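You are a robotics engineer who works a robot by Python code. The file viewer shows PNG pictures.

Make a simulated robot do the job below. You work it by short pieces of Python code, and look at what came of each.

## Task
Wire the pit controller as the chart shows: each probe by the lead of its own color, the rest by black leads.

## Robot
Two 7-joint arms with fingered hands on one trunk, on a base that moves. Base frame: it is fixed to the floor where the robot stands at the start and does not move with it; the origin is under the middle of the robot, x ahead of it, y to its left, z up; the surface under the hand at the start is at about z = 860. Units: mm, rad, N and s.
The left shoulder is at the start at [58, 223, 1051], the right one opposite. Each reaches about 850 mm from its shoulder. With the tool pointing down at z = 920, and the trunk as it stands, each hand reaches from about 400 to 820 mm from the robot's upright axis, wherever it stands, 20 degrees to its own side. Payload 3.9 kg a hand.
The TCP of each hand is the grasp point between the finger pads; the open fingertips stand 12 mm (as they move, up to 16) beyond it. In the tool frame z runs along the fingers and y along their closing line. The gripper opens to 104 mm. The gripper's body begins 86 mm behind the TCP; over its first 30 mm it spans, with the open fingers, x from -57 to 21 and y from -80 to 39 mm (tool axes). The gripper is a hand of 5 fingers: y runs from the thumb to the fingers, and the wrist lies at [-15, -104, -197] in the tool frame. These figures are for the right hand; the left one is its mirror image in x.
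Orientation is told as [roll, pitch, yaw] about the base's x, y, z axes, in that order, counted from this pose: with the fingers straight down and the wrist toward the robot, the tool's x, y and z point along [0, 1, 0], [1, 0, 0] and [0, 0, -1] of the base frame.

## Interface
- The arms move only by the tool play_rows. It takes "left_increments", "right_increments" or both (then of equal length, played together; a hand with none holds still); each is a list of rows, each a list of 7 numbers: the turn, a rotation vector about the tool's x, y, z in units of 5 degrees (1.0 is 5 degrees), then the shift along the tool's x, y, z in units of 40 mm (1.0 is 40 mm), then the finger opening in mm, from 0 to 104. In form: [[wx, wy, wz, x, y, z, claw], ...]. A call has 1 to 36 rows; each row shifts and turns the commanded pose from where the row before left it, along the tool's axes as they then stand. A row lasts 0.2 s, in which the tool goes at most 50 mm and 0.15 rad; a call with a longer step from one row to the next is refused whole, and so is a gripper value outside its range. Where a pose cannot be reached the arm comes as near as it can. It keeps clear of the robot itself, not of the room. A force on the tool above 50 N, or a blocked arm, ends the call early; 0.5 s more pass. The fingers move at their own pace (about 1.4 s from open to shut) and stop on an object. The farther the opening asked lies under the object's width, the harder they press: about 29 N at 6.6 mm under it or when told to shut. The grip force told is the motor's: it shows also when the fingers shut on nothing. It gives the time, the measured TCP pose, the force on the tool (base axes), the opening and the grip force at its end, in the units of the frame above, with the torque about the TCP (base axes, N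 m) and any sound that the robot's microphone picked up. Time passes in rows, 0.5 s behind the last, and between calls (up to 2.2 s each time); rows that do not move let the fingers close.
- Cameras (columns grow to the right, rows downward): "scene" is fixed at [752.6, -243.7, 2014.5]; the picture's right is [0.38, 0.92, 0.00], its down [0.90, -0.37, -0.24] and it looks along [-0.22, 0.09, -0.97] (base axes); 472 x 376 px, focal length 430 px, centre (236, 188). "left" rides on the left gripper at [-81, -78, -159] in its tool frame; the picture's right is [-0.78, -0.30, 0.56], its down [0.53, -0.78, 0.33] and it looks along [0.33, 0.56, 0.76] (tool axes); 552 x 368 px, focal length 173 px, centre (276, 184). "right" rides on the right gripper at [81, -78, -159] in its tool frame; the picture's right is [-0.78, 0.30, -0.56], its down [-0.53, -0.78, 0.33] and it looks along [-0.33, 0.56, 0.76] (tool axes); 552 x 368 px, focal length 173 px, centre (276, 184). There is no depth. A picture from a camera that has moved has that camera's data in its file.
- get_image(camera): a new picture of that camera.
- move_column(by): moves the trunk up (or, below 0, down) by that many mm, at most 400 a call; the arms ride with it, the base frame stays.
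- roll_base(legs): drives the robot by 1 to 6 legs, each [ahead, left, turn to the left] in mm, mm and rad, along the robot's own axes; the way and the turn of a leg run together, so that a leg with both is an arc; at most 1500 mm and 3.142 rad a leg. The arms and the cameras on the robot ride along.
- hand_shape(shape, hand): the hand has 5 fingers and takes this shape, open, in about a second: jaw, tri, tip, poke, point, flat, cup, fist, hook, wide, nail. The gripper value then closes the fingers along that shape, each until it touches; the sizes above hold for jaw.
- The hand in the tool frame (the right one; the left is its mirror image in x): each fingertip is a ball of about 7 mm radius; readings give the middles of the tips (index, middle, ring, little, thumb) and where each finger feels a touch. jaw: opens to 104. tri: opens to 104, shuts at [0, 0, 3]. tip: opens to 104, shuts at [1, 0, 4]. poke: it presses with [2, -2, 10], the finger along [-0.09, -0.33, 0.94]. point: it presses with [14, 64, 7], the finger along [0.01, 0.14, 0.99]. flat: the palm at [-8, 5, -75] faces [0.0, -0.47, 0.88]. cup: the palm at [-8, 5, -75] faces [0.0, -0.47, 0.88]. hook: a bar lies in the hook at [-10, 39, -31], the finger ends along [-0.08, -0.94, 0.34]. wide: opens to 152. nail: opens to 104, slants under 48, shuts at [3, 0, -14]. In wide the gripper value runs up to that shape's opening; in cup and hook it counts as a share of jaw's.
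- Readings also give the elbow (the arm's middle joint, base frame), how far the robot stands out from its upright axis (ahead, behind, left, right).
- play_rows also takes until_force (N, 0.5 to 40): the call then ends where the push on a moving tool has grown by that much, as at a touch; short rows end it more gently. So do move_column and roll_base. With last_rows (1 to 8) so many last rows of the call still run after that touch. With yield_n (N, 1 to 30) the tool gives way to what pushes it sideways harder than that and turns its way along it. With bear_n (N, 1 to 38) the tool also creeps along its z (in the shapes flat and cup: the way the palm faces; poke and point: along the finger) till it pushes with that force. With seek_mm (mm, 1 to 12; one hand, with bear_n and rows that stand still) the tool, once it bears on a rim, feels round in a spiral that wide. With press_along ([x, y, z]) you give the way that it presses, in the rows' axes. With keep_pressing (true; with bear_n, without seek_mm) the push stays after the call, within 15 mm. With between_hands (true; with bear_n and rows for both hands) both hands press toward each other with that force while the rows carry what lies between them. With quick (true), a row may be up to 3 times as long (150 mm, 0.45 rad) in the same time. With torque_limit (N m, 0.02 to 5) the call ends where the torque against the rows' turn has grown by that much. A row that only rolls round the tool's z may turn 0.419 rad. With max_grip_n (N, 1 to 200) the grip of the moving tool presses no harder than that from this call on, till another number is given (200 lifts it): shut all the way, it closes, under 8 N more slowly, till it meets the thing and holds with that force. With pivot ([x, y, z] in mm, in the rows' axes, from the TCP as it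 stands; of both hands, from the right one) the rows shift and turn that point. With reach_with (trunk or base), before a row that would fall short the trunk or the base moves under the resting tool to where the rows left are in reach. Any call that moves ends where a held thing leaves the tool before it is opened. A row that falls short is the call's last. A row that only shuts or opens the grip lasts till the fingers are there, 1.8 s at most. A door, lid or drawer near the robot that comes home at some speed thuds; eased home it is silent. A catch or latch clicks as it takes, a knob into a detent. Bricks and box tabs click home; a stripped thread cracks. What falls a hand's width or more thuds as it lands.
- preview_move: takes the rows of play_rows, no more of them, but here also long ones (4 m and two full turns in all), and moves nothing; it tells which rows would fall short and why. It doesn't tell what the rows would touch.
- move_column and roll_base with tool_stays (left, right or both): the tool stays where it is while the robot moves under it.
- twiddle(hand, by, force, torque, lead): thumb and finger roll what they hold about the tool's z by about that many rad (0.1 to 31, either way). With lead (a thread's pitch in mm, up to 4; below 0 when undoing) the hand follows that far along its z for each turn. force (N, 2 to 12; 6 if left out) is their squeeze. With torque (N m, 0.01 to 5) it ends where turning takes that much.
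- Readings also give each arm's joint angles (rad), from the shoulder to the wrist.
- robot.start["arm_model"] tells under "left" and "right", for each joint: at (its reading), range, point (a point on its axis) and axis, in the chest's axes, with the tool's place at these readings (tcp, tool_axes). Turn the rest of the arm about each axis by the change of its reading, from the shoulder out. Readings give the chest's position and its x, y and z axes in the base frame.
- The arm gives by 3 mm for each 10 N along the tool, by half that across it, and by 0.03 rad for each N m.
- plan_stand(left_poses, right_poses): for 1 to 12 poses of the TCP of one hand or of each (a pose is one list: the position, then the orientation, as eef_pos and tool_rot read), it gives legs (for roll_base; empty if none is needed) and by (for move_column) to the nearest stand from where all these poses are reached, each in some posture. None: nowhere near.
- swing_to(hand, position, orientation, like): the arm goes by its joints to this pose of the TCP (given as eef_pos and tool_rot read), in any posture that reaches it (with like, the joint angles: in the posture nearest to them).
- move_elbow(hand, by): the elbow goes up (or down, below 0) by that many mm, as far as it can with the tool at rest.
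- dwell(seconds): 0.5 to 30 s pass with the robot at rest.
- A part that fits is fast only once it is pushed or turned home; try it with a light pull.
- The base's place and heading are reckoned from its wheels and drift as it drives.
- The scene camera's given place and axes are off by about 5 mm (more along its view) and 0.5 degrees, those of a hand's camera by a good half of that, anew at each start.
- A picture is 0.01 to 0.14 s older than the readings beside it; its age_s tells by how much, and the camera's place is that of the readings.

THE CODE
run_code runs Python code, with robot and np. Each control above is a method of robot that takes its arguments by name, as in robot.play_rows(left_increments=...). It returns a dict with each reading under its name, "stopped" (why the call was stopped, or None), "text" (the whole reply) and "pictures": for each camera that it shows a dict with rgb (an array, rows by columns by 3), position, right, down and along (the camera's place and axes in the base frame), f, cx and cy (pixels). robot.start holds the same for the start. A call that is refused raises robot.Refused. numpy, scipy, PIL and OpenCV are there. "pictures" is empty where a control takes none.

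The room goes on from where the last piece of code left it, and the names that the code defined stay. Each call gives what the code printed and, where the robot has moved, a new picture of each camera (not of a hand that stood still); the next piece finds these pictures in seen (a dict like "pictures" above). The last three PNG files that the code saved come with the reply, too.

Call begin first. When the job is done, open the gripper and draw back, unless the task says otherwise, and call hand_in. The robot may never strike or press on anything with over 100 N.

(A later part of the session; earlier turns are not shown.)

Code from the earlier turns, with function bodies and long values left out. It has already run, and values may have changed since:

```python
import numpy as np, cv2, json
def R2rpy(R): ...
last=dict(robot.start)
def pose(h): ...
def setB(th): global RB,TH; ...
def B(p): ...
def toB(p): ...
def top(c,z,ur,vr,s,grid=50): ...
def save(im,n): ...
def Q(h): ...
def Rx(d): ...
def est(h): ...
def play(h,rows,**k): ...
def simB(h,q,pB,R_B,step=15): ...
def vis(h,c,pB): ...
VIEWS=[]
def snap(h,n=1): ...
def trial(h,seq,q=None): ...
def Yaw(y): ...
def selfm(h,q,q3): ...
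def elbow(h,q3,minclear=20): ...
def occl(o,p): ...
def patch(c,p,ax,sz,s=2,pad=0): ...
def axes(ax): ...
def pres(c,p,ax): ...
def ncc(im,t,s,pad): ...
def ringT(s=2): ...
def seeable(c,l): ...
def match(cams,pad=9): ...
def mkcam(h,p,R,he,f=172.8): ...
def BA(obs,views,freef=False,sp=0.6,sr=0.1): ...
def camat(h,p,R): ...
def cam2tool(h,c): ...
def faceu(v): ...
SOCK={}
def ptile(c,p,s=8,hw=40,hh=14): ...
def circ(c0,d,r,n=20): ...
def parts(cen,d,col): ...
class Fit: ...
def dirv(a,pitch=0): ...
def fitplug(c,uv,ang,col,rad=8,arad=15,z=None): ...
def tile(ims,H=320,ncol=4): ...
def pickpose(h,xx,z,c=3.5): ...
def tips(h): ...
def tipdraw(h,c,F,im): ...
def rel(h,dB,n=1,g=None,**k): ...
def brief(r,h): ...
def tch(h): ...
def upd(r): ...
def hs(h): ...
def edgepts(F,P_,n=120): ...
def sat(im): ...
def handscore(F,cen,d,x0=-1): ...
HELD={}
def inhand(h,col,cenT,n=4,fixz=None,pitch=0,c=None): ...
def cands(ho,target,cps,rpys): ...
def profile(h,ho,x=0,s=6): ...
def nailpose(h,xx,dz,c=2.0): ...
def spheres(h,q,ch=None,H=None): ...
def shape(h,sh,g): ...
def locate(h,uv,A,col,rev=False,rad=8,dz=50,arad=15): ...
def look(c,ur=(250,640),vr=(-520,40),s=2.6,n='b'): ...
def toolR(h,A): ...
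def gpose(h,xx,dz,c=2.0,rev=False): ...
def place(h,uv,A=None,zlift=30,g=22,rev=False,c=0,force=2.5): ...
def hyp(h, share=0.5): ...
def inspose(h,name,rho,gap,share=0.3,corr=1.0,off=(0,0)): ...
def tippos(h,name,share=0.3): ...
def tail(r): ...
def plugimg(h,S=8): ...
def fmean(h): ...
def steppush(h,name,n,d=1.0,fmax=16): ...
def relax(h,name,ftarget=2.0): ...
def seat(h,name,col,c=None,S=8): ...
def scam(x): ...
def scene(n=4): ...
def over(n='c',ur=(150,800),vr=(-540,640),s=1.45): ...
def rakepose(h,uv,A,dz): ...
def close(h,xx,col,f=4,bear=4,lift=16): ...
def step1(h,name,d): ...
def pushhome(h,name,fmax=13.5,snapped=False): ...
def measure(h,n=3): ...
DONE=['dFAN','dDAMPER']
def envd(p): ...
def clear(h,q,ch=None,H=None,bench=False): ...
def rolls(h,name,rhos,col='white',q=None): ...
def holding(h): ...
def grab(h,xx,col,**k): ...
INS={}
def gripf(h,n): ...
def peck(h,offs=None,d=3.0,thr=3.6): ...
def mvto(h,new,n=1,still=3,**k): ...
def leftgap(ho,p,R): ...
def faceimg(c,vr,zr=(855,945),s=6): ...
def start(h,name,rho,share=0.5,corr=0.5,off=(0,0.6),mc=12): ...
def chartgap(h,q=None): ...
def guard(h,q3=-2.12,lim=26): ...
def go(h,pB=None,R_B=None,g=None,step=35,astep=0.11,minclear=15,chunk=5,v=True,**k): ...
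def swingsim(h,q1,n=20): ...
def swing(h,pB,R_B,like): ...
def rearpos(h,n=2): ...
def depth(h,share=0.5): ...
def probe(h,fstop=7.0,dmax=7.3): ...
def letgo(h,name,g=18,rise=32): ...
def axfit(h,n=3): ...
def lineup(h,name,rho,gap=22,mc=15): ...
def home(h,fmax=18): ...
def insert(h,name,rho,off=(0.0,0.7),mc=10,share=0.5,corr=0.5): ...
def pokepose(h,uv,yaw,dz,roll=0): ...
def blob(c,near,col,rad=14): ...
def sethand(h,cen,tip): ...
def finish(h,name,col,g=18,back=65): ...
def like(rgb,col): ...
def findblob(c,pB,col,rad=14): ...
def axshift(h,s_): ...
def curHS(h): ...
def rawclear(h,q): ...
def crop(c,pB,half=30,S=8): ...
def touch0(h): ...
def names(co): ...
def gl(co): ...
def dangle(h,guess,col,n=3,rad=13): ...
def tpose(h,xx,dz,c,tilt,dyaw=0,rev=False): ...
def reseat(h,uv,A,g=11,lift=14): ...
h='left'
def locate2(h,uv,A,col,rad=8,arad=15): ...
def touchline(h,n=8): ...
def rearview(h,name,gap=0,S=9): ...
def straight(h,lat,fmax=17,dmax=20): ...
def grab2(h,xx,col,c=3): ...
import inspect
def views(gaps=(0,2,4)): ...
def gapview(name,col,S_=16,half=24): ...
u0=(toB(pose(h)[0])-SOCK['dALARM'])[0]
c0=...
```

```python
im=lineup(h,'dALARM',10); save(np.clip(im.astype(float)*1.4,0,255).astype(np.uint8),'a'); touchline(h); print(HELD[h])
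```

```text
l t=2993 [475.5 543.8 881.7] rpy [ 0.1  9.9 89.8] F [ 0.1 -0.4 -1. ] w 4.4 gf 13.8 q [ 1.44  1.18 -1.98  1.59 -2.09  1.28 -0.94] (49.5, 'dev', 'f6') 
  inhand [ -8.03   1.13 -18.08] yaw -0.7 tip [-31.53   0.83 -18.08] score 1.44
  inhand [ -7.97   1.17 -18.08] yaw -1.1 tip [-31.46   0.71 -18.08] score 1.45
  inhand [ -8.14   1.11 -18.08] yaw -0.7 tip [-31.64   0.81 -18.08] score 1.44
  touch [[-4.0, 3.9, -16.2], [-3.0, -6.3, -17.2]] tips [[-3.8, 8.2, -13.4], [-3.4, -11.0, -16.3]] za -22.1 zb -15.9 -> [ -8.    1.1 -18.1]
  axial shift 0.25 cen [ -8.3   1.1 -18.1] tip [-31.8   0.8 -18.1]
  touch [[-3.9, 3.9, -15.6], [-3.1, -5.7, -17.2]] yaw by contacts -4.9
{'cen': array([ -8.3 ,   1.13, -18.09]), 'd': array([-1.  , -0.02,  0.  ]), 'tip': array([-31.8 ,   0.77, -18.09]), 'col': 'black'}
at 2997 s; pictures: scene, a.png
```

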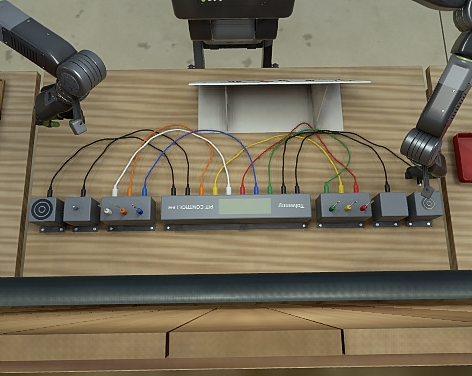

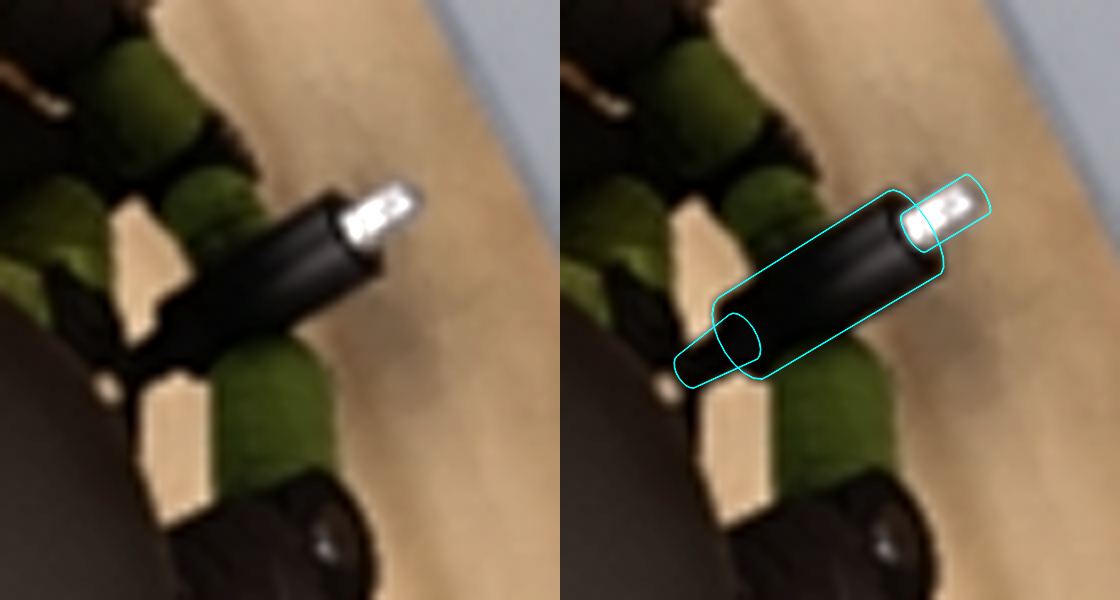

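```python
start(h,'dALARM',10,0.3,0.6,(0.6,-0.3),10); S=INS[h]
ok=peck(h); print(ok)
save(rearview(h,'dALARM',7),'a')
```

```text
end clearance (25.7, 'dev', 'f4') 0.54
   c [-3.  0.  0.] F [ 0.2  0.6 -0.2] w 4.9 
   c [3. 0. 0.] F [-3.4  1.7 -1. ] w 4.2 
   c [4.4 0.  0. ] F [-4.5 -0.3 -0.6] w 4.6 
  in at (0, 0)
True
at 3003 s; pictures: scene, left, a.png
```

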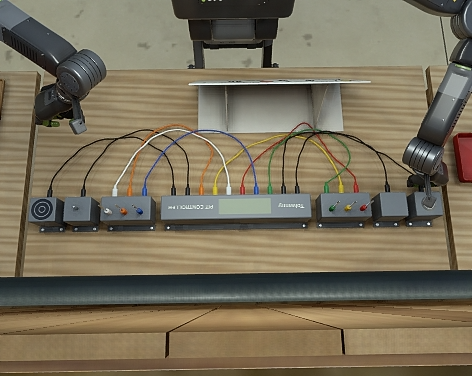

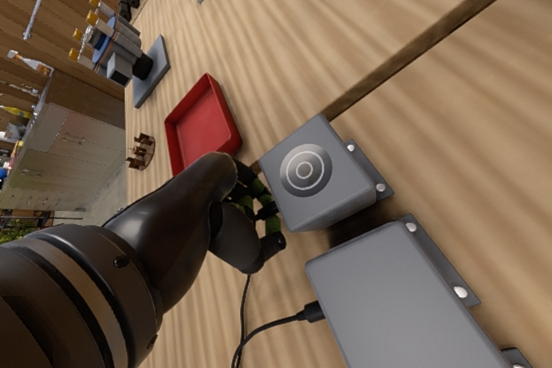

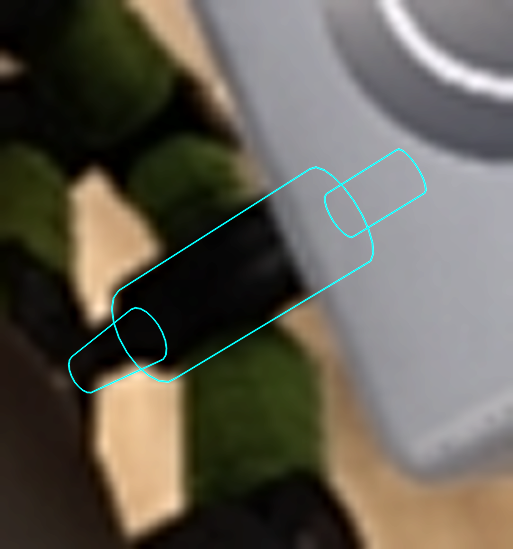

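```python
_g=gripf
def gripf(h,n):
    for i in range(2):
        r=play(h,[[0,0,0,0,0,0,0]],max_grip_n=n)
        if r.get('heard'):
            print('   heard in grip:',r['heard'])
            if 'snap' in str(r['heard']) and h in INS: INS[h]['snap']=True
gripf(h,21)
ok=straight(h,(-0.7,0),fmax=14.5); print(ok, (toB(pose(h)[0])-SOCK['dALARM']).round(1))
save(views((0,2,4)),'a')
```

```text
c [ 5.7 -0.7  0. ] F [-5.6  0.7 -1. ] w 3.5 
   c [ 7.  -0.7  0. ] F [-6.   0.5 -1.2] w 3.5 
   c [ 8.3 -0.7  0. ] F [-7.5  0.  -1.3] w 3.1 
   c [ 9.6 -0.7  0. ] F [-9.3 -0.2 -1.8] w 3.5 
   c [10.9 -0.7  0. ] F [-10.4  -0.4  -1.6] w 3.5 
   c [12.2 -0.7  0. ] F [-10.9  -0.   -1.9] w 3.5 
   c [13.5 -0.7  0. ] F [-12.8   0.1  -2.1] w 3.6 
   c [14.8 -0.7  0. ] F [-10.1   0.2  -2.1] w 3.6 snap
True [-22.4  -3.7 -18.9]
at 3012 s; pictures: scene, left, a.png
```

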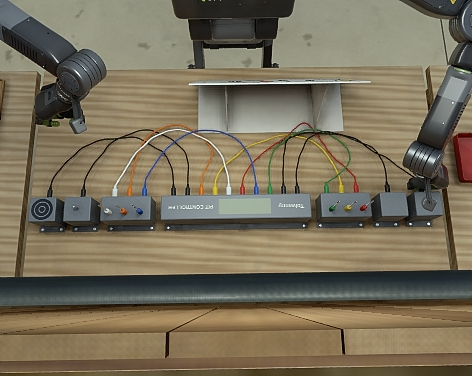

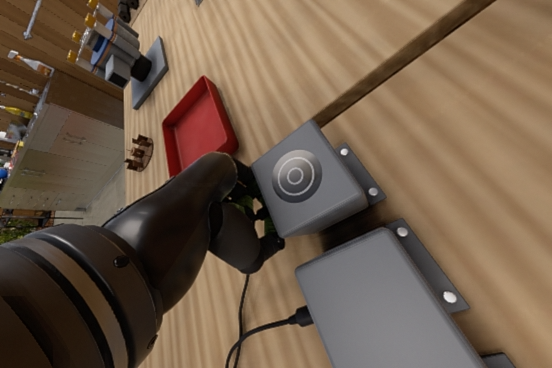

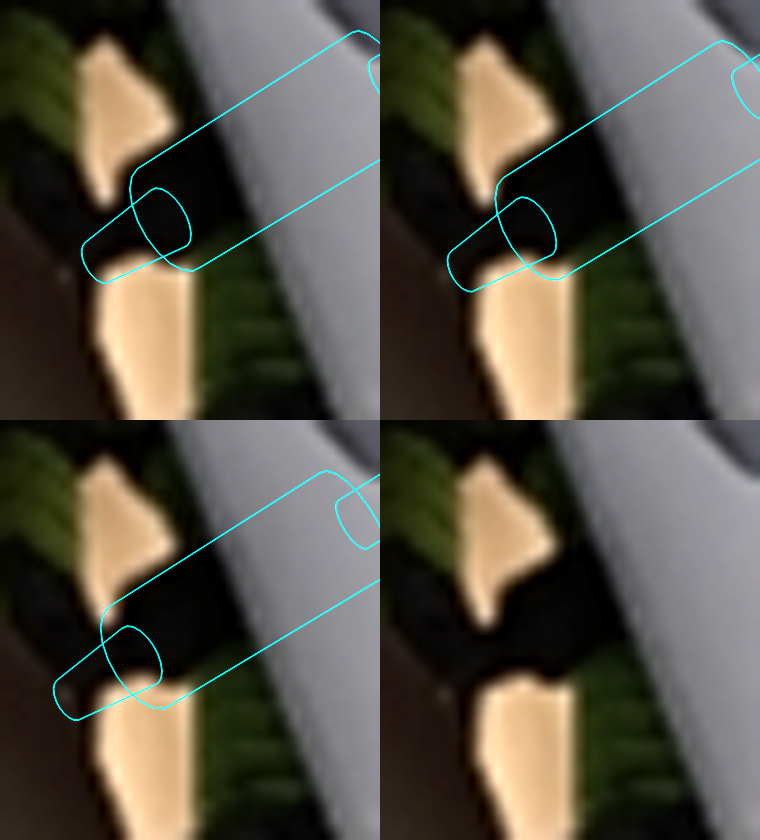

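```python
mvto(h,S['c']+[1.0,0,0.4]); mvto(h,S['c']+[1.0,0,0]); 
finish(h,'dALARM','black',g=20); print(len(DONE),DONE)
```

```text
c [15.8 -0.7  0.4] F [-11.3  -0.6  -2.7] w 3.5 
   c [16.8 -0.7  0.4] F [-12.8  -0.5  -2.6] w 3.4 
   c [13.3 -0.7  0.4] F [-8.7 -0.1 -3.8] w 3.2 
   c [ 9.8 -0.7  0.4] F [-3.5 -0.5 -3.1] w 3.2 
   c [ 8.  -0.7  0.4] F [-2.1  0.4 -3.9] w 3.2 
   c [ 7.  -0.7  0.4] F [-1.3  1.1 -3.3] w 3.2 
   c [ 6.4 -0.7  0.4] F [ 1.7  1.2 -3.4] w 3.2 
    tips [[-3.6, 17.4, -15.2], [-2.6, -17.9, -15.3]] touch None mean [ 0.5  0.4 -0.9] {}
l t=3022 [500.8 549.9 913. ] rpy [-0.1  9.8 89.9] F [-0.5  0.   0.7] w 20.2 gf 0.1 q [ 1.52  1.16 -1.99  1.54 -2.03  1.33 -1.01] (32.1, 'dev', 'f1') 
  seat dALARM gap -0.50 score 51.75 cam [ -9. -49. 197.]
20 ['dFAN', 'dDAMPER', 'cDAMPER', 'cFAN', 'orange', '6', '5', 'yellow', 'white', '4', '3', 'red', 'blue', '2', '1', 'green', 'cPOWER', 'dPOWER', 'cALARM', 'dALARM']
at 3023 s; pictures: scene, left, a.png
```

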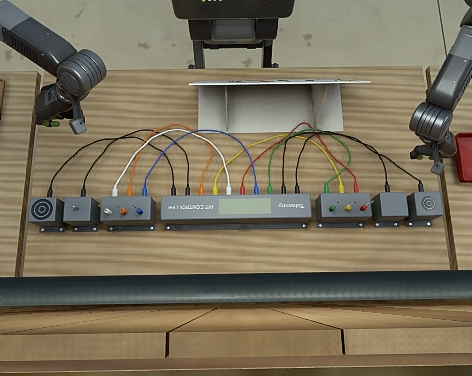

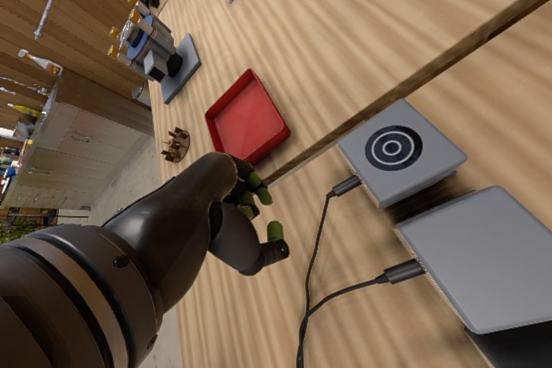

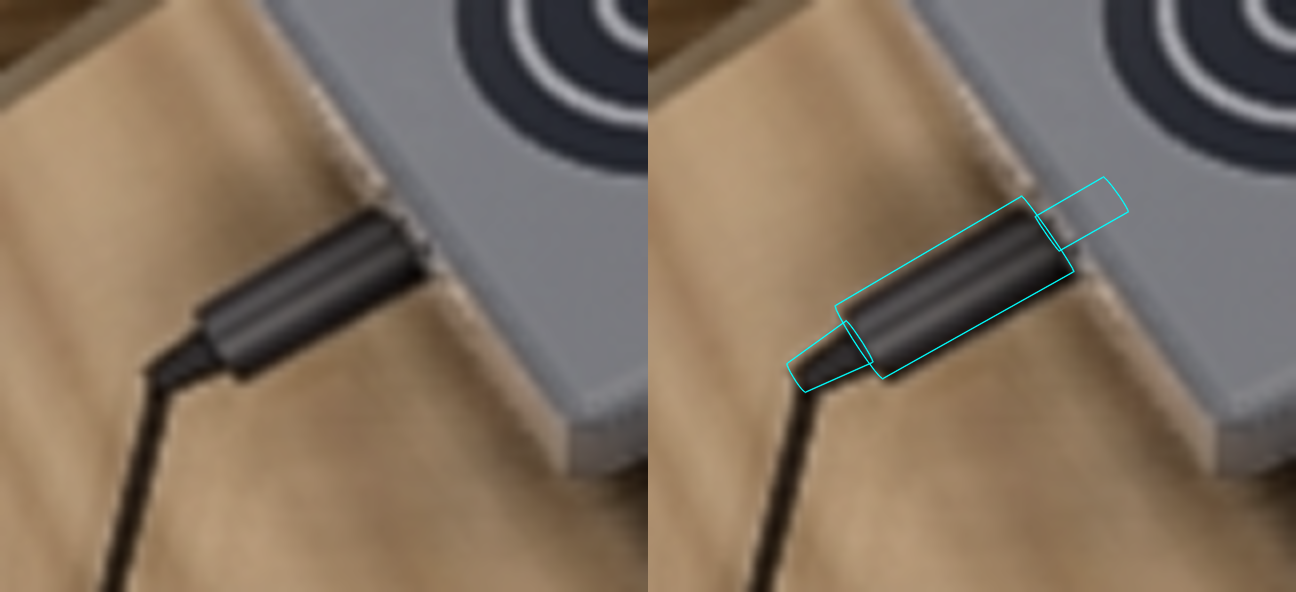

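```python
p1,R1_=est(h); print(p1)
go(h,[438,470,960],R1_,step=30)
go(h,[438,375,950],R1_,step=30)
guard(h)
c=snap(h,8)
ims=[seat(h,n,n,c=c,S=7) for n in ('red','yellow','green')]
w=min(i.shape[1] for i in ims); save(np.vstack([i[:,:w] for i in ims]),'a')
```

```text
[435.76 550.1  928.99]
l t=3024 [437.  469.6 960.2] rpy [-0.2  9.8 89.9] F [-0.5 -0.9 -0.3] w 20.2 gf 0.1 q [ 1.59  1.25 -1.95  1.97 -2.06  1.57 -0.76] (58.6, 'chart', 'fore') 
l t=3026 [438.2 375.  950.4] rpy [-0.2  9.7 89.9] F [ 0.4 -0.1  0.7] w 20.2 gf 0.0 q [ 1.55  1.02 -1.94  2.04 -2.    1.65 -0.48] (38.5, 'chart', 'fore') 
  seat red gap 0.50 score 0.34 cam [ -6. -49. 219.]
  seat yellow gap 0.75 score 0.15 cam [ -6.  -9. 219.]
  seat green gap 0.50 score 0.31 cam [ -5.  31. 219.]
at 3026 s; pictures: scene, left, a.png
```

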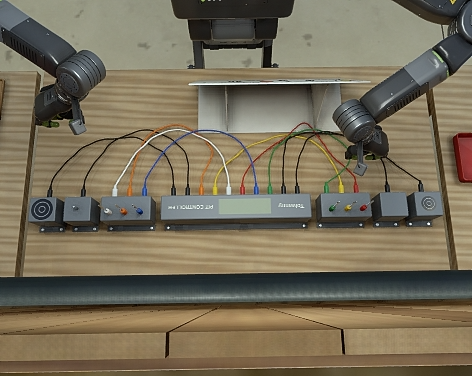

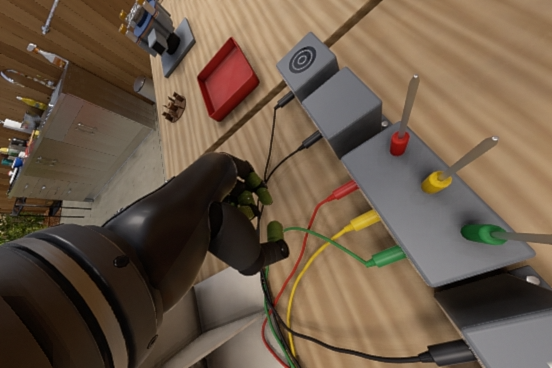

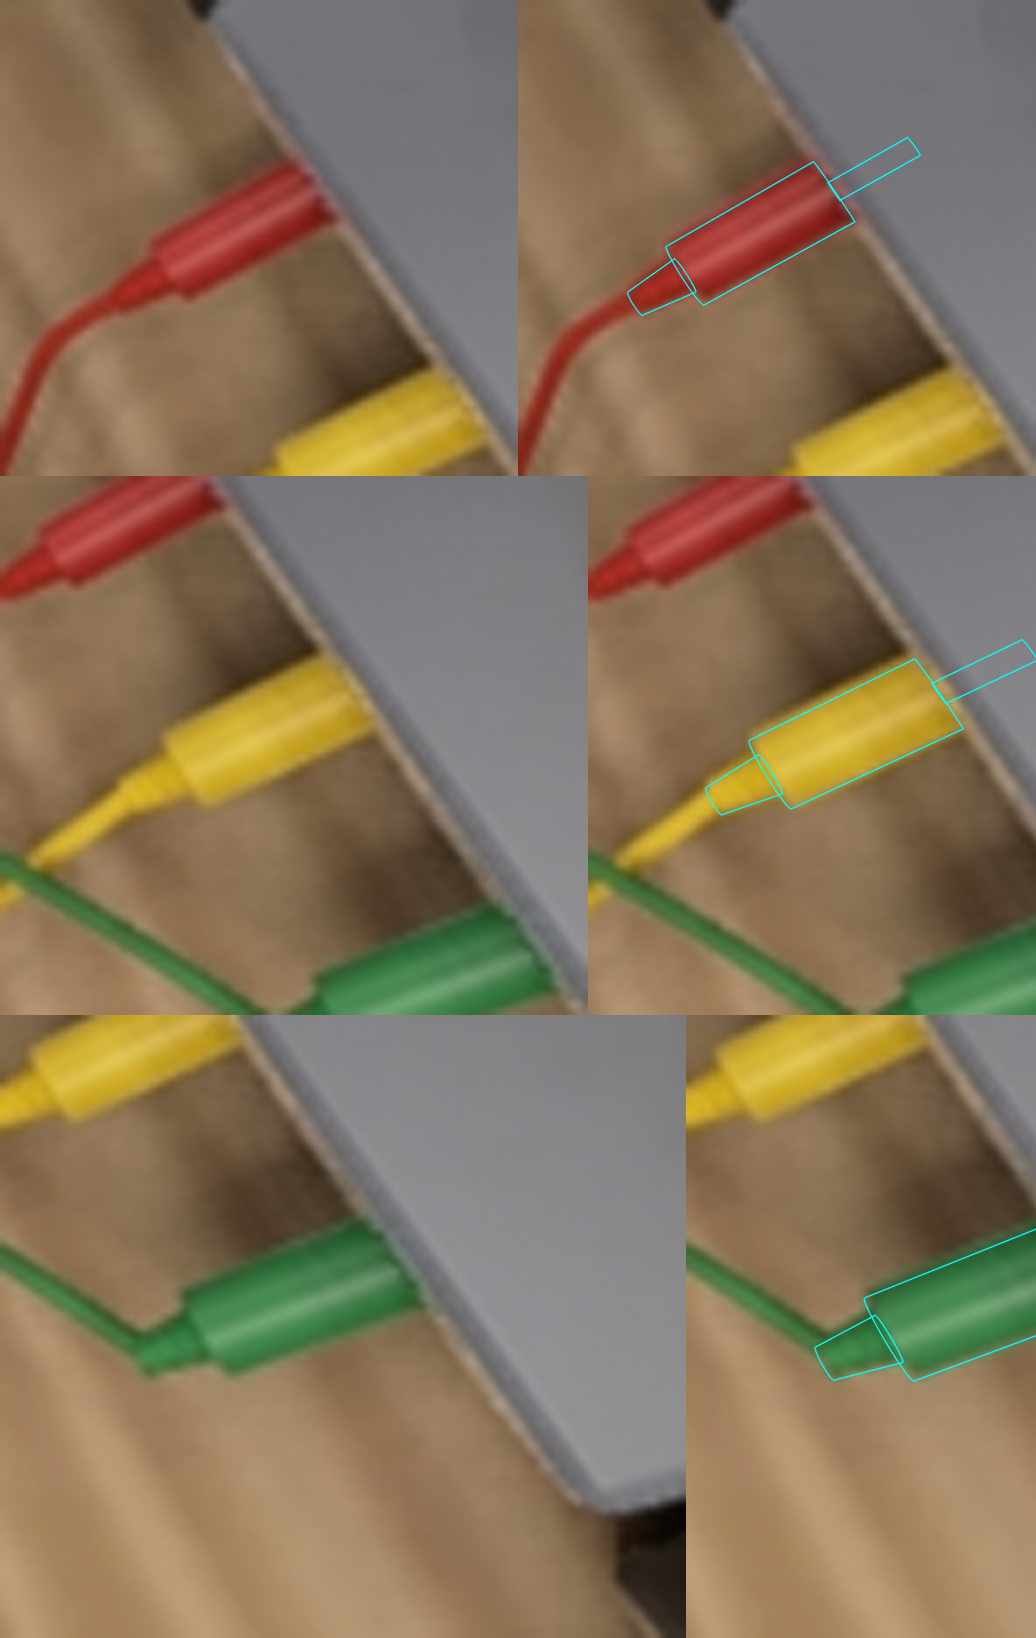

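```python
print(type(VIEWS),len(VIEWS))
v0=list(VIEWS.values())[0] if isinstance(VIEWS,dict) else VIEWS[0]
print(v0.keys() if isinstance(v0,dict) else type(v0))
for k,c_ in (VIEWS.items() if isinstance(VIEWS,dict) else enumerate(VIEWS)):
    try: print(k,toB(c_['position']).round(), (RB.T@np.array(c_['along'])).round(2))
    except Exception as e: print(k,e)
print({k:v.round(1).tolist() for k,v in SOCK.items()})
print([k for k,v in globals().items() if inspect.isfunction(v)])
```

```text
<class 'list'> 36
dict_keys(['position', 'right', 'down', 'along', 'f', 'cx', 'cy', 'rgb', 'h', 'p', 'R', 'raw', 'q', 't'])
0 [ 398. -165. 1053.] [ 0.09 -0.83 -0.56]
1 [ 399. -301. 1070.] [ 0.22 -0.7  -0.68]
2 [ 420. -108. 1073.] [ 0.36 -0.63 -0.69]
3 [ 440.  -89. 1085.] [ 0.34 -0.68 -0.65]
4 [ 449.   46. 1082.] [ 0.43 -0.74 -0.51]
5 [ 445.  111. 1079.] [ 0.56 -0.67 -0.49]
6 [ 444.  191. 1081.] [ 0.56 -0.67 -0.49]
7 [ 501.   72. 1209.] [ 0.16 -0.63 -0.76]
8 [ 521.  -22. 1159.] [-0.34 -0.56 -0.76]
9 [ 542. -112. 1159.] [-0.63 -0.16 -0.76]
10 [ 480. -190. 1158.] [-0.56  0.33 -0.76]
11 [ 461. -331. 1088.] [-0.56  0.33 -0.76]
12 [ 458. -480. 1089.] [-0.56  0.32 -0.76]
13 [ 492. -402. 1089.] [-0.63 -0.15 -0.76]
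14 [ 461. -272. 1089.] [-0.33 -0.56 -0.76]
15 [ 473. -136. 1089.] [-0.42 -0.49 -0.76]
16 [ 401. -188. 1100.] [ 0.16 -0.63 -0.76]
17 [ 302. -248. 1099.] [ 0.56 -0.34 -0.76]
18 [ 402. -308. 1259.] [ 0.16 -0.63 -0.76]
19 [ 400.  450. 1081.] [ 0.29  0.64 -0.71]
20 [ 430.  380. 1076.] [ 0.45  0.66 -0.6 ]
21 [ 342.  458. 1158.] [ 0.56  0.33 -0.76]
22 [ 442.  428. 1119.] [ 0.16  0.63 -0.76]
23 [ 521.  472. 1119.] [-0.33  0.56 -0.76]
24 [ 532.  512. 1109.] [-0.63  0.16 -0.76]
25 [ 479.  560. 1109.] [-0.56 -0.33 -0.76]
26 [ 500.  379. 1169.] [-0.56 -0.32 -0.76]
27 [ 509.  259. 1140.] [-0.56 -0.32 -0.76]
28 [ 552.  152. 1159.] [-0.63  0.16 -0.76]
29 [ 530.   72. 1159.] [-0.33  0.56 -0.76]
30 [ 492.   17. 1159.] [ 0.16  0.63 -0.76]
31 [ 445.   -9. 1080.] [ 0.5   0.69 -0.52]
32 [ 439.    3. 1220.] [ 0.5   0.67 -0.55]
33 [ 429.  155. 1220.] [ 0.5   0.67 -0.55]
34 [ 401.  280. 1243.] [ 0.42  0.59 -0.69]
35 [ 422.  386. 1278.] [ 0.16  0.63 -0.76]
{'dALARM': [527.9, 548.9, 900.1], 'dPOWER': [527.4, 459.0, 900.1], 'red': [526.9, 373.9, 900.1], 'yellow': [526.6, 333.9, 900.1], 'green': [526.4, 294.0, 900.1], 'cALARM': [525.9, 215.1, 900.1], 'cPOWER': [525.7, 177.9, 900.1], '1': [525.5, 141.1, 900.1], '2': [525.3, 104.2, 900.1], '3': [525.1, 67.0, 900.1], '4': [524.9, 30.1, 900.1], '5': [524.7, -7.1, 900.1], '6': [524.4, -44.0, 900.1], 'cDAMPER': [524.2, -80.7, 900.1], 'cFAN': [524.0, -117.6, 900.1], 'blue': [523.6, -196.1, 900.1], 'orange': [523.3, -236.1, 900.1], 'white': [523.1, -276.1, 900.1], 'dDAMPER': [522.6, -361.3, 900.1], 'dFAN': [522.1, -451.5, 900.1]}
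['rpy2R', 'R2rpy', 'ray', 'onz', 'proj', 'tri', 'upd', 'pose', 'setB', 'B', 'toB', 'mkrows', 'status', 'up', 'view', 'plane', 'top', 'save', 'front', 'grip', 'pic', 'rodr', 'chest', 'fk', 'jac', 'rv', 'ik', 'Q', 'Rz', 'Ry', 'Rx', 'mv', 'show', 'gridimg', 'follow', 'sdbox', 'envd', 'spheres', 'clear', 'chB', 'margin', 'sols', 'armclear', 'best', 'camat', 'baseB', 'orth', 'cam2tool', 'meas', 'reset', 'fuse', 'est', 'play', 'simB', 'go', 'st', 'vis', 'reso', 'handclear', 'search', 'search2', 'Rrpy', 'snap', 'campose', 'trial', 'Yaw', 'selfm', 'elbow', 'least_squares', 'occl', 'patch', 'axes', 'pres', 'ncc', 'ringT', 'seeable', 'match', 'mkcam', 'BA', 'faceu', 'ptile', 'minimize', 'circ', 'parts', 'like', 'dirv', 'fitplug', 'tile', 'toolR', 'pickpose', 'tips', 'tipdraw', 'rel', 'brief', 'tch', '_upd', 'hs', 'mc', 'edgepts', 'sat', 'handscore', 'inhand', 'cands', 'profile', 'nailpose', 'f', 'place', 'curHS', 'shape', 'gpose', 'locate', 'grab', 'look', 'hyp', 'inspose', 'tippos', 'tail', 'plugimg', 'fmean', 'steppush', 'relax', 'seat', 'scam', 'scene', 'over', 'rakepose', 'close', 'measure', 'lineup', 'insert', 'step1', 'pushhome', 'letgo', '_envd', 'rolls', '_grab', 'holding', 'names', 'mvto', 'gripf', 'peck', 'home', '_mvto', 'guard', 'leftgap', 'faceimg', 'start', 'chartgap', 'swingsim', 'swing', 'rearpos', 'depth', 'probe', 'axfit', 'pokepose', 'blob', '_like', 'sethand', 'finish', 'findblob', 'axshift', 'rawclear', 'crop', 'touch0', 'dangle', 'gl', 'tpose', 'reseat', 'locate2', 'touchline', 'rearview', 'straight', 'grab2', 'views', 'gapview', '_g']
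at 3026 s; pictures: none, as the robot has not moved
```

```python
import cv2
def rectface(c,name,w=22,z0=890,z1=934,s=6):
    P0=SOCK[name]; vs=np.arange(w,-w,-1/s); zs=np.arange(z1,z0,-1/s)
    V_,Z_=np.meshgrid(vs,zs); Pn=np.stack([P0[0]+0.0058*V_,P0[1]+V_,Z_],-1).reshape(-1,3)
    o=toB(c['position']); d=Pn-o; ax=[RB.T@np.array(c[k]) for k in ('right','down','along')]
    zz=d@ax[2]; X_=c['cx']+c['f']*(d@ax[0])/zz; Y_=c['cy']+c['f']*(d@ax[1])/zz
    if zz.min()<10 or X_.min()<0 or X_.max()>551 or Y_.min()<0 or Y_.max()>367: return None,0
    X_=X_.reshape(V_.shape).astype(np.float32);Y_=Y_.reshape(V_.shape).astype(np.float32)
    if o[0]>P0[0]-20: return None,0
    area=abs((X_[0,-1]-X_[0,0])*(Y_[-1,0]-Y_[0,0])-(Y_[0,-1]-Y_[0,0])*(X_[-1,0]-X_[0,0]))
    return cv2.remap(c['rgb'],X_-.5,Y_-.5,cv2.INTER_CUBIC),area
tiles=[]
for n in SOCK:
    rs=sorted([rectface(c_,n,w=26,s=4.5) for c_ in VIEWS],key=lambda x:-x[1])[:2]
    t=np.vstack([r[0] for r in rs]).copy(); cv2.putText(t,n,(4,16),cv2.FONT_HERSHEY_SIMPLEX,.55,(255,0,255),1); tiles.append(t)
rows=[np.hstack(tiles[i:i+7]+[np.zeros_like(tiles[0])]*(7-len(tiles[i:i+7]))) for i in (0,7,14)]
save(np.vstack(rows),'a')
```

```text
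at 3026 s; pictures: a.png
```

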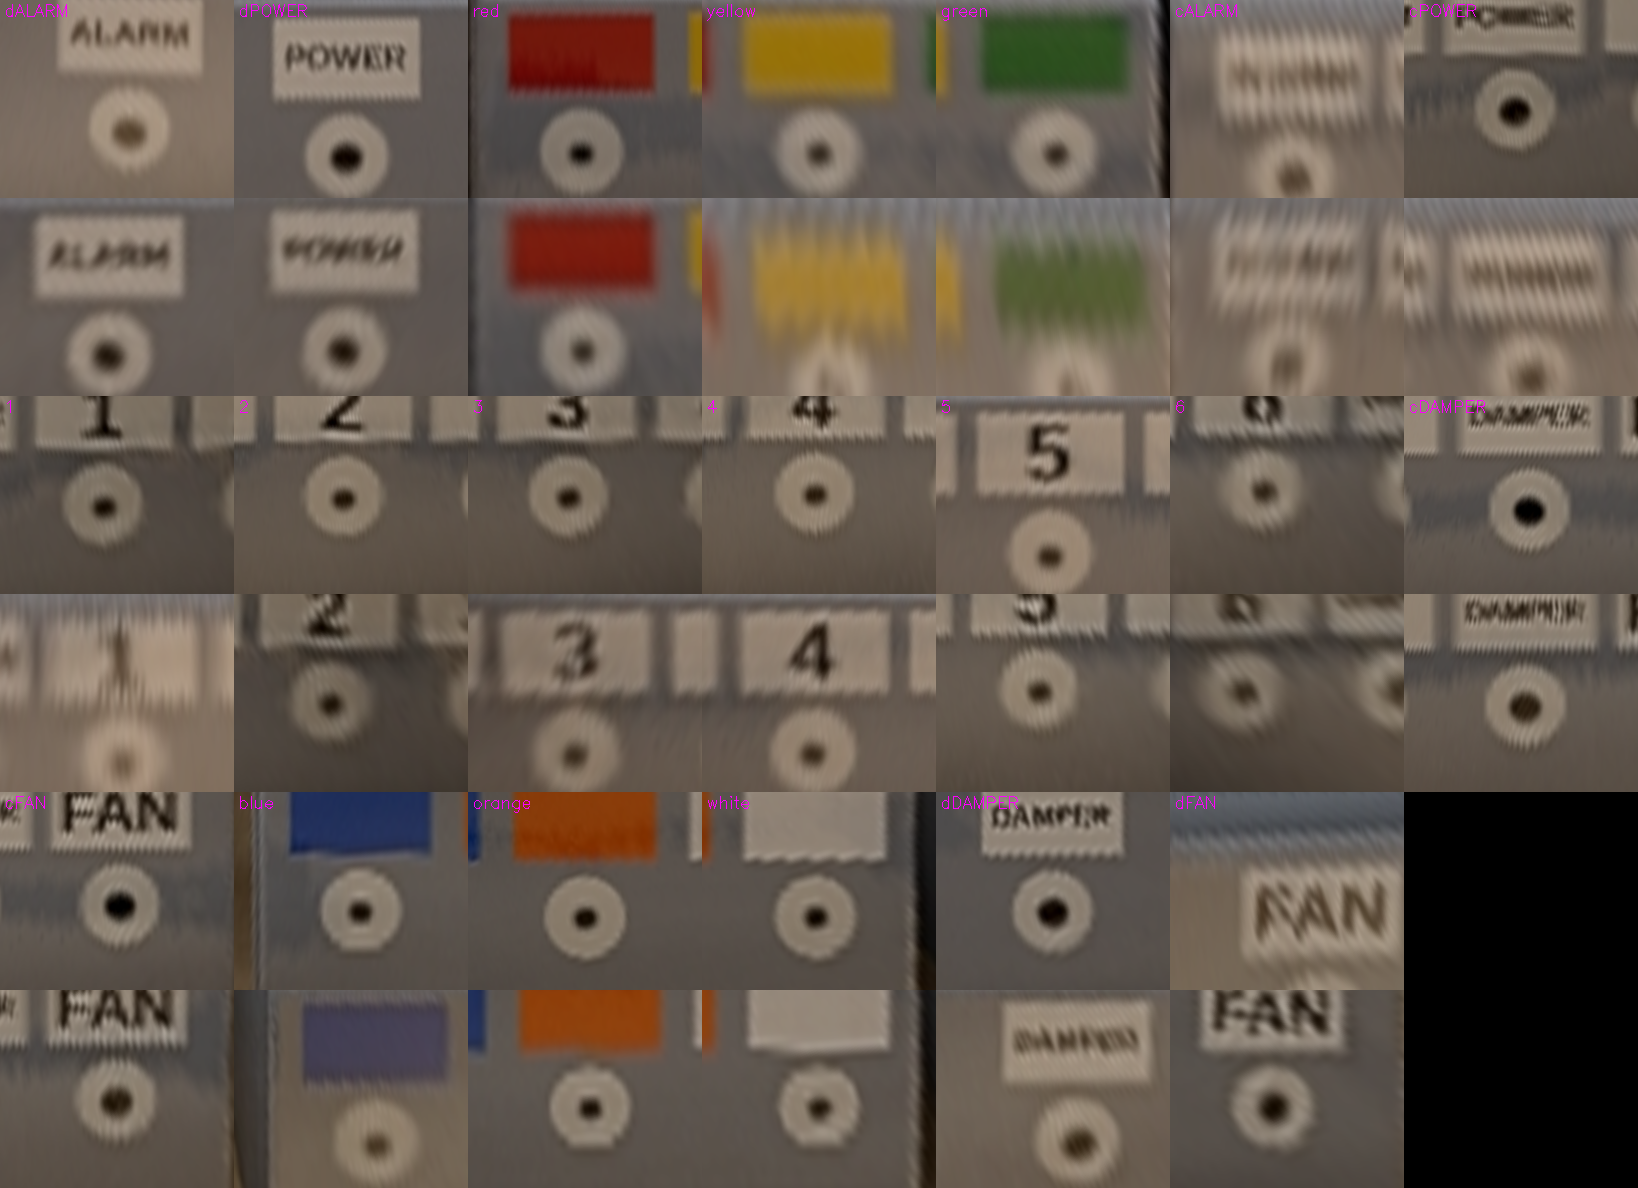

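```python
q=Q(h)
for tgt,Rr in [([438,300,975],R1_),([438,250,975],R1_),([438,200,975],R1_),([440,300,975],Yaw(70)),([440,250,975],Yaw(60)),([450,200,975],Yaw(50)),([440,230,980],Yaw(80)@Rx(0))]:
    qs,ok,cl,mg=simB(h,q,np.array(tgt,float),Rr); print(tgt,ok,cl,round(mg,2),np.round(qs[-1],2))
```

```text
[438, 300, 975] True (40.4, 'chart', 'fore') 0.25 [ 1.56  0.82 -1.87  2.05 -1.87  1.75 -0.3 ]
[438, 250, 975] True (39.6, 'chart', 'fore') 0.22 [ 1.54  0.67 -1.84  2.01 -1.82  1.78 -0.2 ]
[438, 200, 975] True (39.2, 'chart', 'fore') 0.19 [ 1.51  0.52 -1.81  1.95 -1.77  1.81 -0.11]
[440, 300, 975] True (28.3, 'chart', 'wrist') 0.19 [ 1.58  0.75 -1.97  2.14 -2.08  1.81 -0.48]
[440, 250, 975] True (14.7, 'chart', 'wrist') 0.2 [ 1.58  0.63 -1.97  2.15 -2.11  1.81 -0.52]
[450, 200, 975] True (12.1, 'chart', 'wrist') 0.23 [ 1.58  0.5  -1.96  2.11 -2.14  1.77 -0.6 ]
[440, 230, 980] True (38.9, 'chart', 'fore') 0.09 [ 1.54  0.51 -1.89  1.99 -1.88  1.91 -0.23]
at 3026 s; pictures: none, as the robot has not moved
```

```python
print(chartgap(h))
go(h,[440,310,972],R1_,step=25,minclear=28); guard(h); print(chartgap(h))
go(h,[440,235,972],R1_,step=25,minclear=28); guard(h); print(chartgap(h))
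c=snap(h,8); cL1=c
COLS={'1':'green','2':'blue','3':'red','4':'white','5':'yellow','6':'orange'}
def colof(n): return COLS.get(n, n if n in ('red','yellow','green','blue','orange','white') else 'black')
def seats(c,names_):
    ims=[cv2.resize(seat(c['h'],n,colof(n),c=c,S=7),(800,400),interpolation=cv2.INTER_AREA) for n in names_]
    if len(ims)%2: ims.append(np.zeros_like(ims[0]))
    return np.vstack([np.hstack(ims[i:i+2]) for i in range(0,len(ims),2)])
save(seats(c,['cALARM','cPOWER','1','2']),'a')
```

```text
38.52621313592499
l t=3027 [440.2 310.1 972.9] rpy [-0.2  9.8 90. ] F [-0.2 -0.4 -0.1] w 20.2 gf 0.0 q [ 1.55  0.85 -1.87  2.05 -1.89  1.75 -0.33] (57.6, 'chart', 'fore') 
57.61085612249711
l t=3029 [440.6 234.9 971.9] rpy [-0.2  9.7 90. ] F [-0.2 -0.4  0. ] w 20.2 gf 0.0 q [ 1.53  0.63 -1.84  2.   -1.81  1.78 -0.17] (63.5, 'chart', 'wrist') 
66.83809957528908
  seat cALARM gap 0.50 score 49.43 cam [ -2. -31. 240.]
  seat cPOWER gap 0.50 score 54.65 cam [ -2.   7. 240.]
  seat 1 gap 0.75 score 0.30 cam [ -2.  44. 240.]
  seat 2 gap 0.50 score 0.39 cam [ -2.  80. 240.]
at 3029 s; pictures: scene, left, a.png
```

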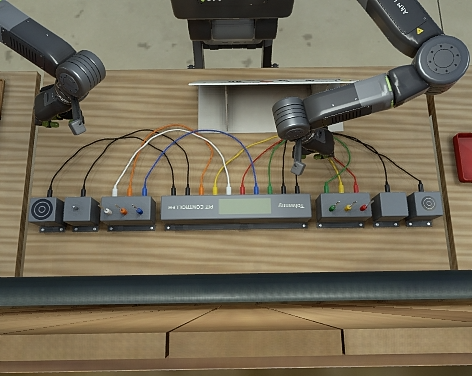

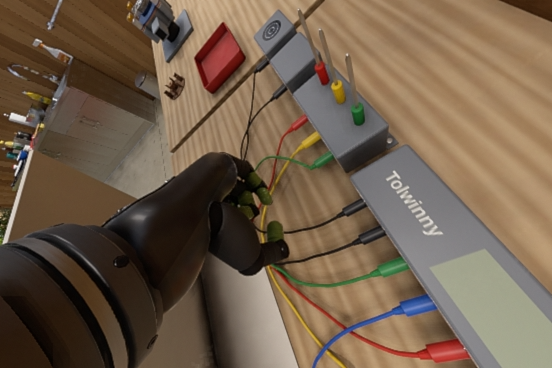

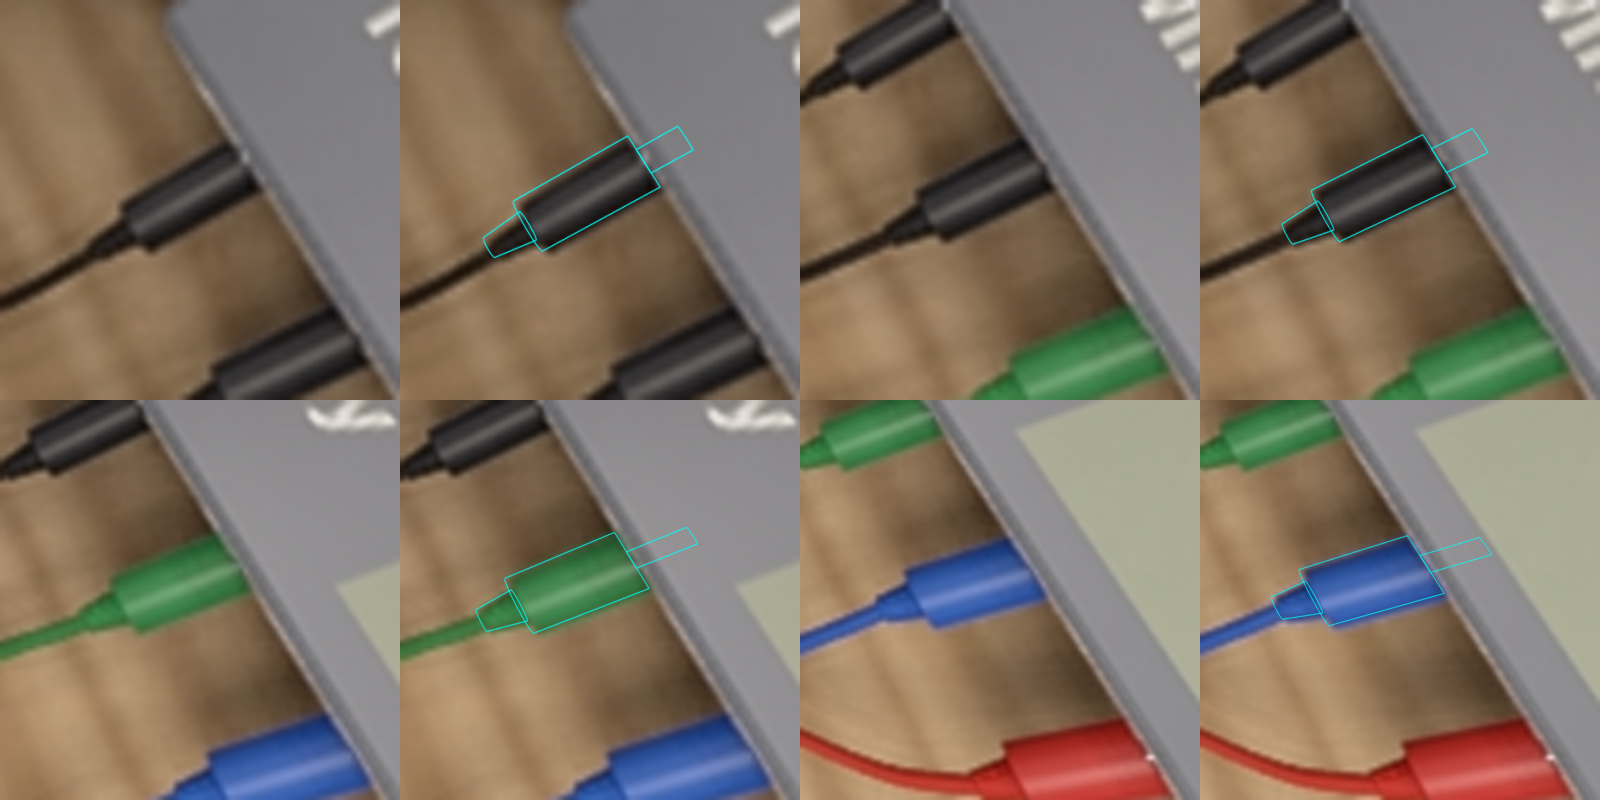

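```python
def zoomgap(c,n,s=14,wv=14,u0=-36,u1=10):
    P0=SOCK[n]; us=np.arange(u1,u0,-1/s); vs=np.arange(wv,-wv,-1/s); V_,U_=np.meshgrid(vs,us)
    Pn=np.stack([P0[0]+U_+0.0058*V_,P0[1]+V_,np.full(V_.shape,P0[2])],-1).reshape(-1,3)
    o=toB(c['position']); d=Pn-o; ax=[RB.T@np.array(c[k]) for k in ('right','down','along')]
    zz=d@ax[2]; X_=(c['cx']+c['f']*(d@ax[0])/zz).reshape(V_.shape).astype(np.float32); Y_=(c['cy']+c['f']*(d@ax[1])/zz).reshape(V_.shape).astype(np.float32)
    im=cv2.remap(c['rgb'],X_-.5,Y_-.5,cv2.INTER_CUBIC); im=np.clip(im.astype(float)*1.4,0,255).astype(np.uint8)
    for u in (0,-28):
        y=int((u1-u)*s); cv2.line(im,(0,y),(40,y),(0,255,255),1); cv2.line(im,(im.shape[1]-40,y),(im.shape[1],y),(0,255,255),1)
    cv2.putText(im,n,(4,16),0,.55,(255,0,255),1); return im
save(np.hstack([zoomgap(c,n,s=12) for n in ['cALARM','cPOWER','1','2','3']]),'a')
```

```text
at 3029 s; pictures: a.png
```

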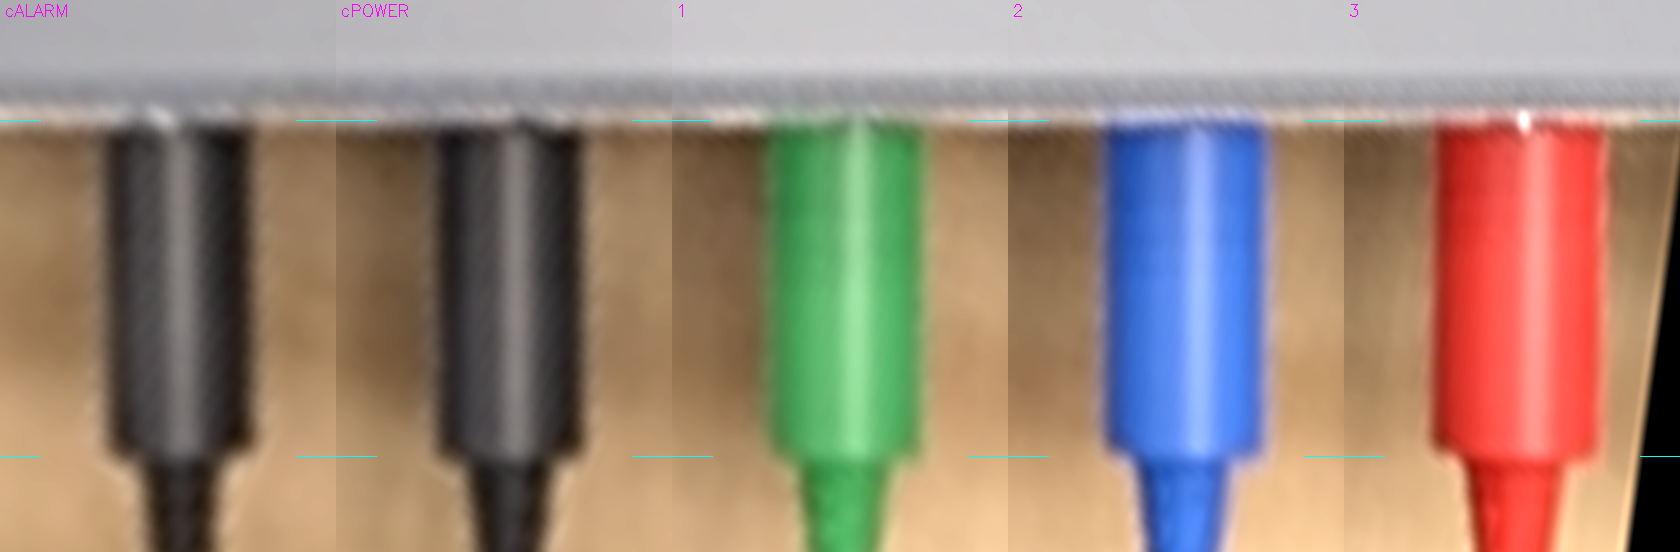

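```python
go(h,[440,330,985],R1_,step=25,minclear=28); guard(h)
go(h,[440,470,1020],R1_,step=30,minclear=28); guard(h)
for k in (24,25,26,27): print(k,toB(VIEWS[k]['p']).round(),np.degrees(R2rpy(RB.T@VIEWS[k]['R'])).round(),VIEWS[k]['q'].round(2))
trial(h,[(toB(VIEWS[k]['p']),RB.T@VIEWS[k]['R']) for k in (24,25,26)])
```

```text
l t=3031 [441.3 330.9 984.4] rpy [-0.2  9.8 90. ] F [ 0.7 -0.1  0.1] w 20.2 gf 0.2 q [ 1.58  0.92 -1.87  2.06 -1.89  1.75 -0.4 ] (62.8, 'chart', 'fore') 
l t=3033 [ 440.9  469.9 1019.5] rpy [-0.2  9.9 89.9] F [-0.3  0.3  0. ] w 20.2 gf 0.0 q [ 1.67  1.29 -1.85  2.01 -1.97  1.71 -0.84] (89.2, 'chart', 'f21') 
24 [420. 510. 950.] [ -0.   0. 135.] [ 1.58  1.12 -1.98  1.68 -1.74  1.8  -0.2 ]
25 [400. 480. 950.] [  0.   0. 179.] [ 1.52  1.12 -1.89  1.52 -1.33  1.8   0.38]
26 [ 420.  300. 1009.] [ -0.   0. 179.] [ 1.72  0.77 -1.99  1.67 -1.02  1.69  0.8 ]
27 [429. 180. 980.] [ -0.   0. 179.] [ 1.61  0.47 -1.93  1.55 -0.98  1.58  0.96]
l [420. 510. 950.] [ -0.   0. 135.] True (85.7, 'chart', 'fore') 0.19 [ 1.49  1.11 -1.89  1.66 -1.78  1.82 -0.2 ] sees [553] [461] res 0.03
l [400. 480. 950.] [  0.   0. 179.] True (89.3, 'plug', 'f14') 0.16 [ 1.43  1.11 -1.79  1.51 -1.37  1.81  0.39] sees [553] [553] res 0.54
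l [ 420.  300. 1009.] [ -0.   0. 179.] True (74.0, 'chart', 'f7') 0.18 [ 1.5   0.81 -1.71  1.66 -1.15  1.82  0.87] sees [461] [67] res 0.17
at 3033 s; pictures: scene, left
```

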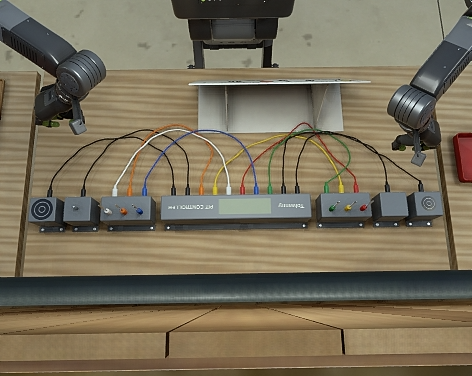

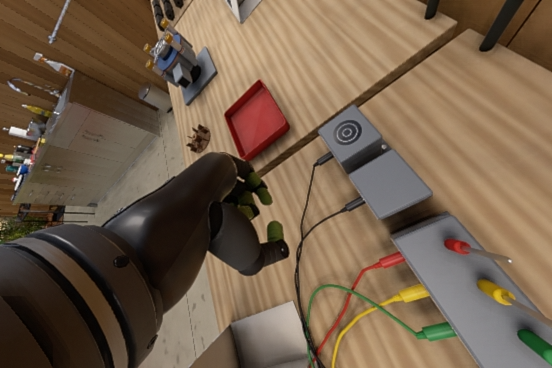

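```python
pts=np.array([[420,480,880],[385,430,868],[360,380,865],[345,330,865],[345,290,865],[355,250,865],[380,215,868],[420,195,880]],float)
q=Q(h); res=[]
for yw in (100,120,140,160,179):
  for u in (400,430,460):
    for v in (300,360,420,480):
      for z in (960,990):
        p=np.array([u,v,z],float); Rr=Yaw(yw); cc=camat(h,B(p),RB@Rr)
        vs=[vis(h,cc,P_0) for P_0 in pts]; dist=np.linalg.norm(pts-toB(cc['position']),axis=1)
        res.append((sum(vs),-dist.mean(),yw,u,v,z,[int(x) for x in vs]))
res.sort(reverse=True)
for r_ in res[:14]:
    qs,ok,cl,mg=simB(h,q,np.array(r_[3:6],float),Yaw(r_[2])); print(r_,ok,cl,round(mg,2))
```

```text
(7, np.float64(-322.2456551994384), 160, 400, 300, 990, [1, 1, 1, 1, 1, 0, 1, 1]) True (52.5, 'chart', 'f9') 0.08
(np.int64(7), np.float64(-324.93207646057954), 120, 400, 360, 990, [1, 1, 1, 1, 1, 1, 1, 0]) True (45.2, 'chart', 'f9') 0.05
(7, np.float64(-325.63197599128785), 140, 400, 300, 990, [1, 1, 1, 1, 0, 1, 1, 1]) True (48.2, 'chart', 'f9') 0.07
(7, np.float64(-328.27750715829586), 100, 400, 300, 990, [1, 1, 1, 0, 1, 1, 1, 1]) True (42.4, 'chart', 'f21') 0.03
(7, np.float64(-329.48802729106717), 140, 400, 360, 990, [1, 1, 1, 0, 1, 1, 1, 1]) True (48.2, 'chart', 'f9') 0.07
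(np.int64(7), np.float64(-343.095785171756), 140, 400, 420, 990, [1, 1, 1, 1, 1, 1, 1, 0]) True (54.5, 'chart', 'f9') 0.06
(np.int64(7), np.float64(-380.02368863666095), 160, 400, 480, 990, [1, 1, 1, 1, 1, 1, 1, 0]) True (87.9, 'chart', 'f9') 0.08
(6, np.float64(-292.35645194465394), 179, 400, 300, 960, [1, 1, 1, 1, 1, 0, 0, 1]) True (61.8, 'chart', 'f9') 0.12
(6, np.float64(-296.7700482220515), 160, 400, 300, 960, [1, 1, 1, 1, 0, 0, 1, 1]) True (59.3, 'chart', 'fore') 0.12
(6, np.float64(-300.45234423132615), 140, 400, 300, 960, [1, 1, 1, 1, 0, 0, 1, 1]) True (54.6, 'chart', 'fore') 0.11
(6, np.float64(-302.6337335791334), 120, 400, 300, 960, [1, 1, 1, 0, 0, 1, 1, 1]) True (48.9, 'chart', 'fore') 0.08
(6, np.float64(-303.121659458594), 100, 400, 300, 960, [1, 1, 0, 0, 1, 1, 1, 1]) True (35.9, 'chart', 'wrist') 0.07
(6, np.float64(-304.5806714905059), 140, 400, 360, 960, [1, 1, 1, 0, 0, 1, 1, 1]) True (54.0, 'chart', 'fore') 0.11
(np.int64(6), np.float64(-307.42957202547814), 120, 400, 420, 960, [1, 1, 1, 1, 1, 1, 0, 0]) True (43.0, 'chart', 'fore') 0.13
at 3033 s; pictures: none, as the robot has not moved
```

```python
go(h,[420,440,975],Yaw(135),step=30,minclear=35); cA=snap(h,8)
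go(h,[420,330,965],Yaw(165),step=30,minclear=35); cB=snap(h,8)
a=top(cA,866,(290,545),(140,580),3.2); b=top(cB,866,(290,545),(140,580),3.2)
save(np.clip(np.vstack([a,b]).astype(float)*1.3,0,255).astype(np.uint8),'a')
```

```text
l t=3035 [419.5 439.9 974.3] rpy [  0.    0.1 135. ] F [-0.1 -0.4 -0.4] w 20.2 gf 0.0 q [ 1.62  1.01 -1.97  1.79 -1.63  1.85  0.  ] (80.5, 'chart', 'fore') 
l t=3037 [420.1 329.9 965.5] rpy [ -0.1  -0.1 165.1] F [-0.5 -0.6  0.3] w 20.2 gf 0.1 q [ 1.51  0.81 -1.85  1.66 -1.28  1.79  0.6 ] (78.9, 'chart', 'fore')
at 3037 s; pictures: scene, left, a.png
```

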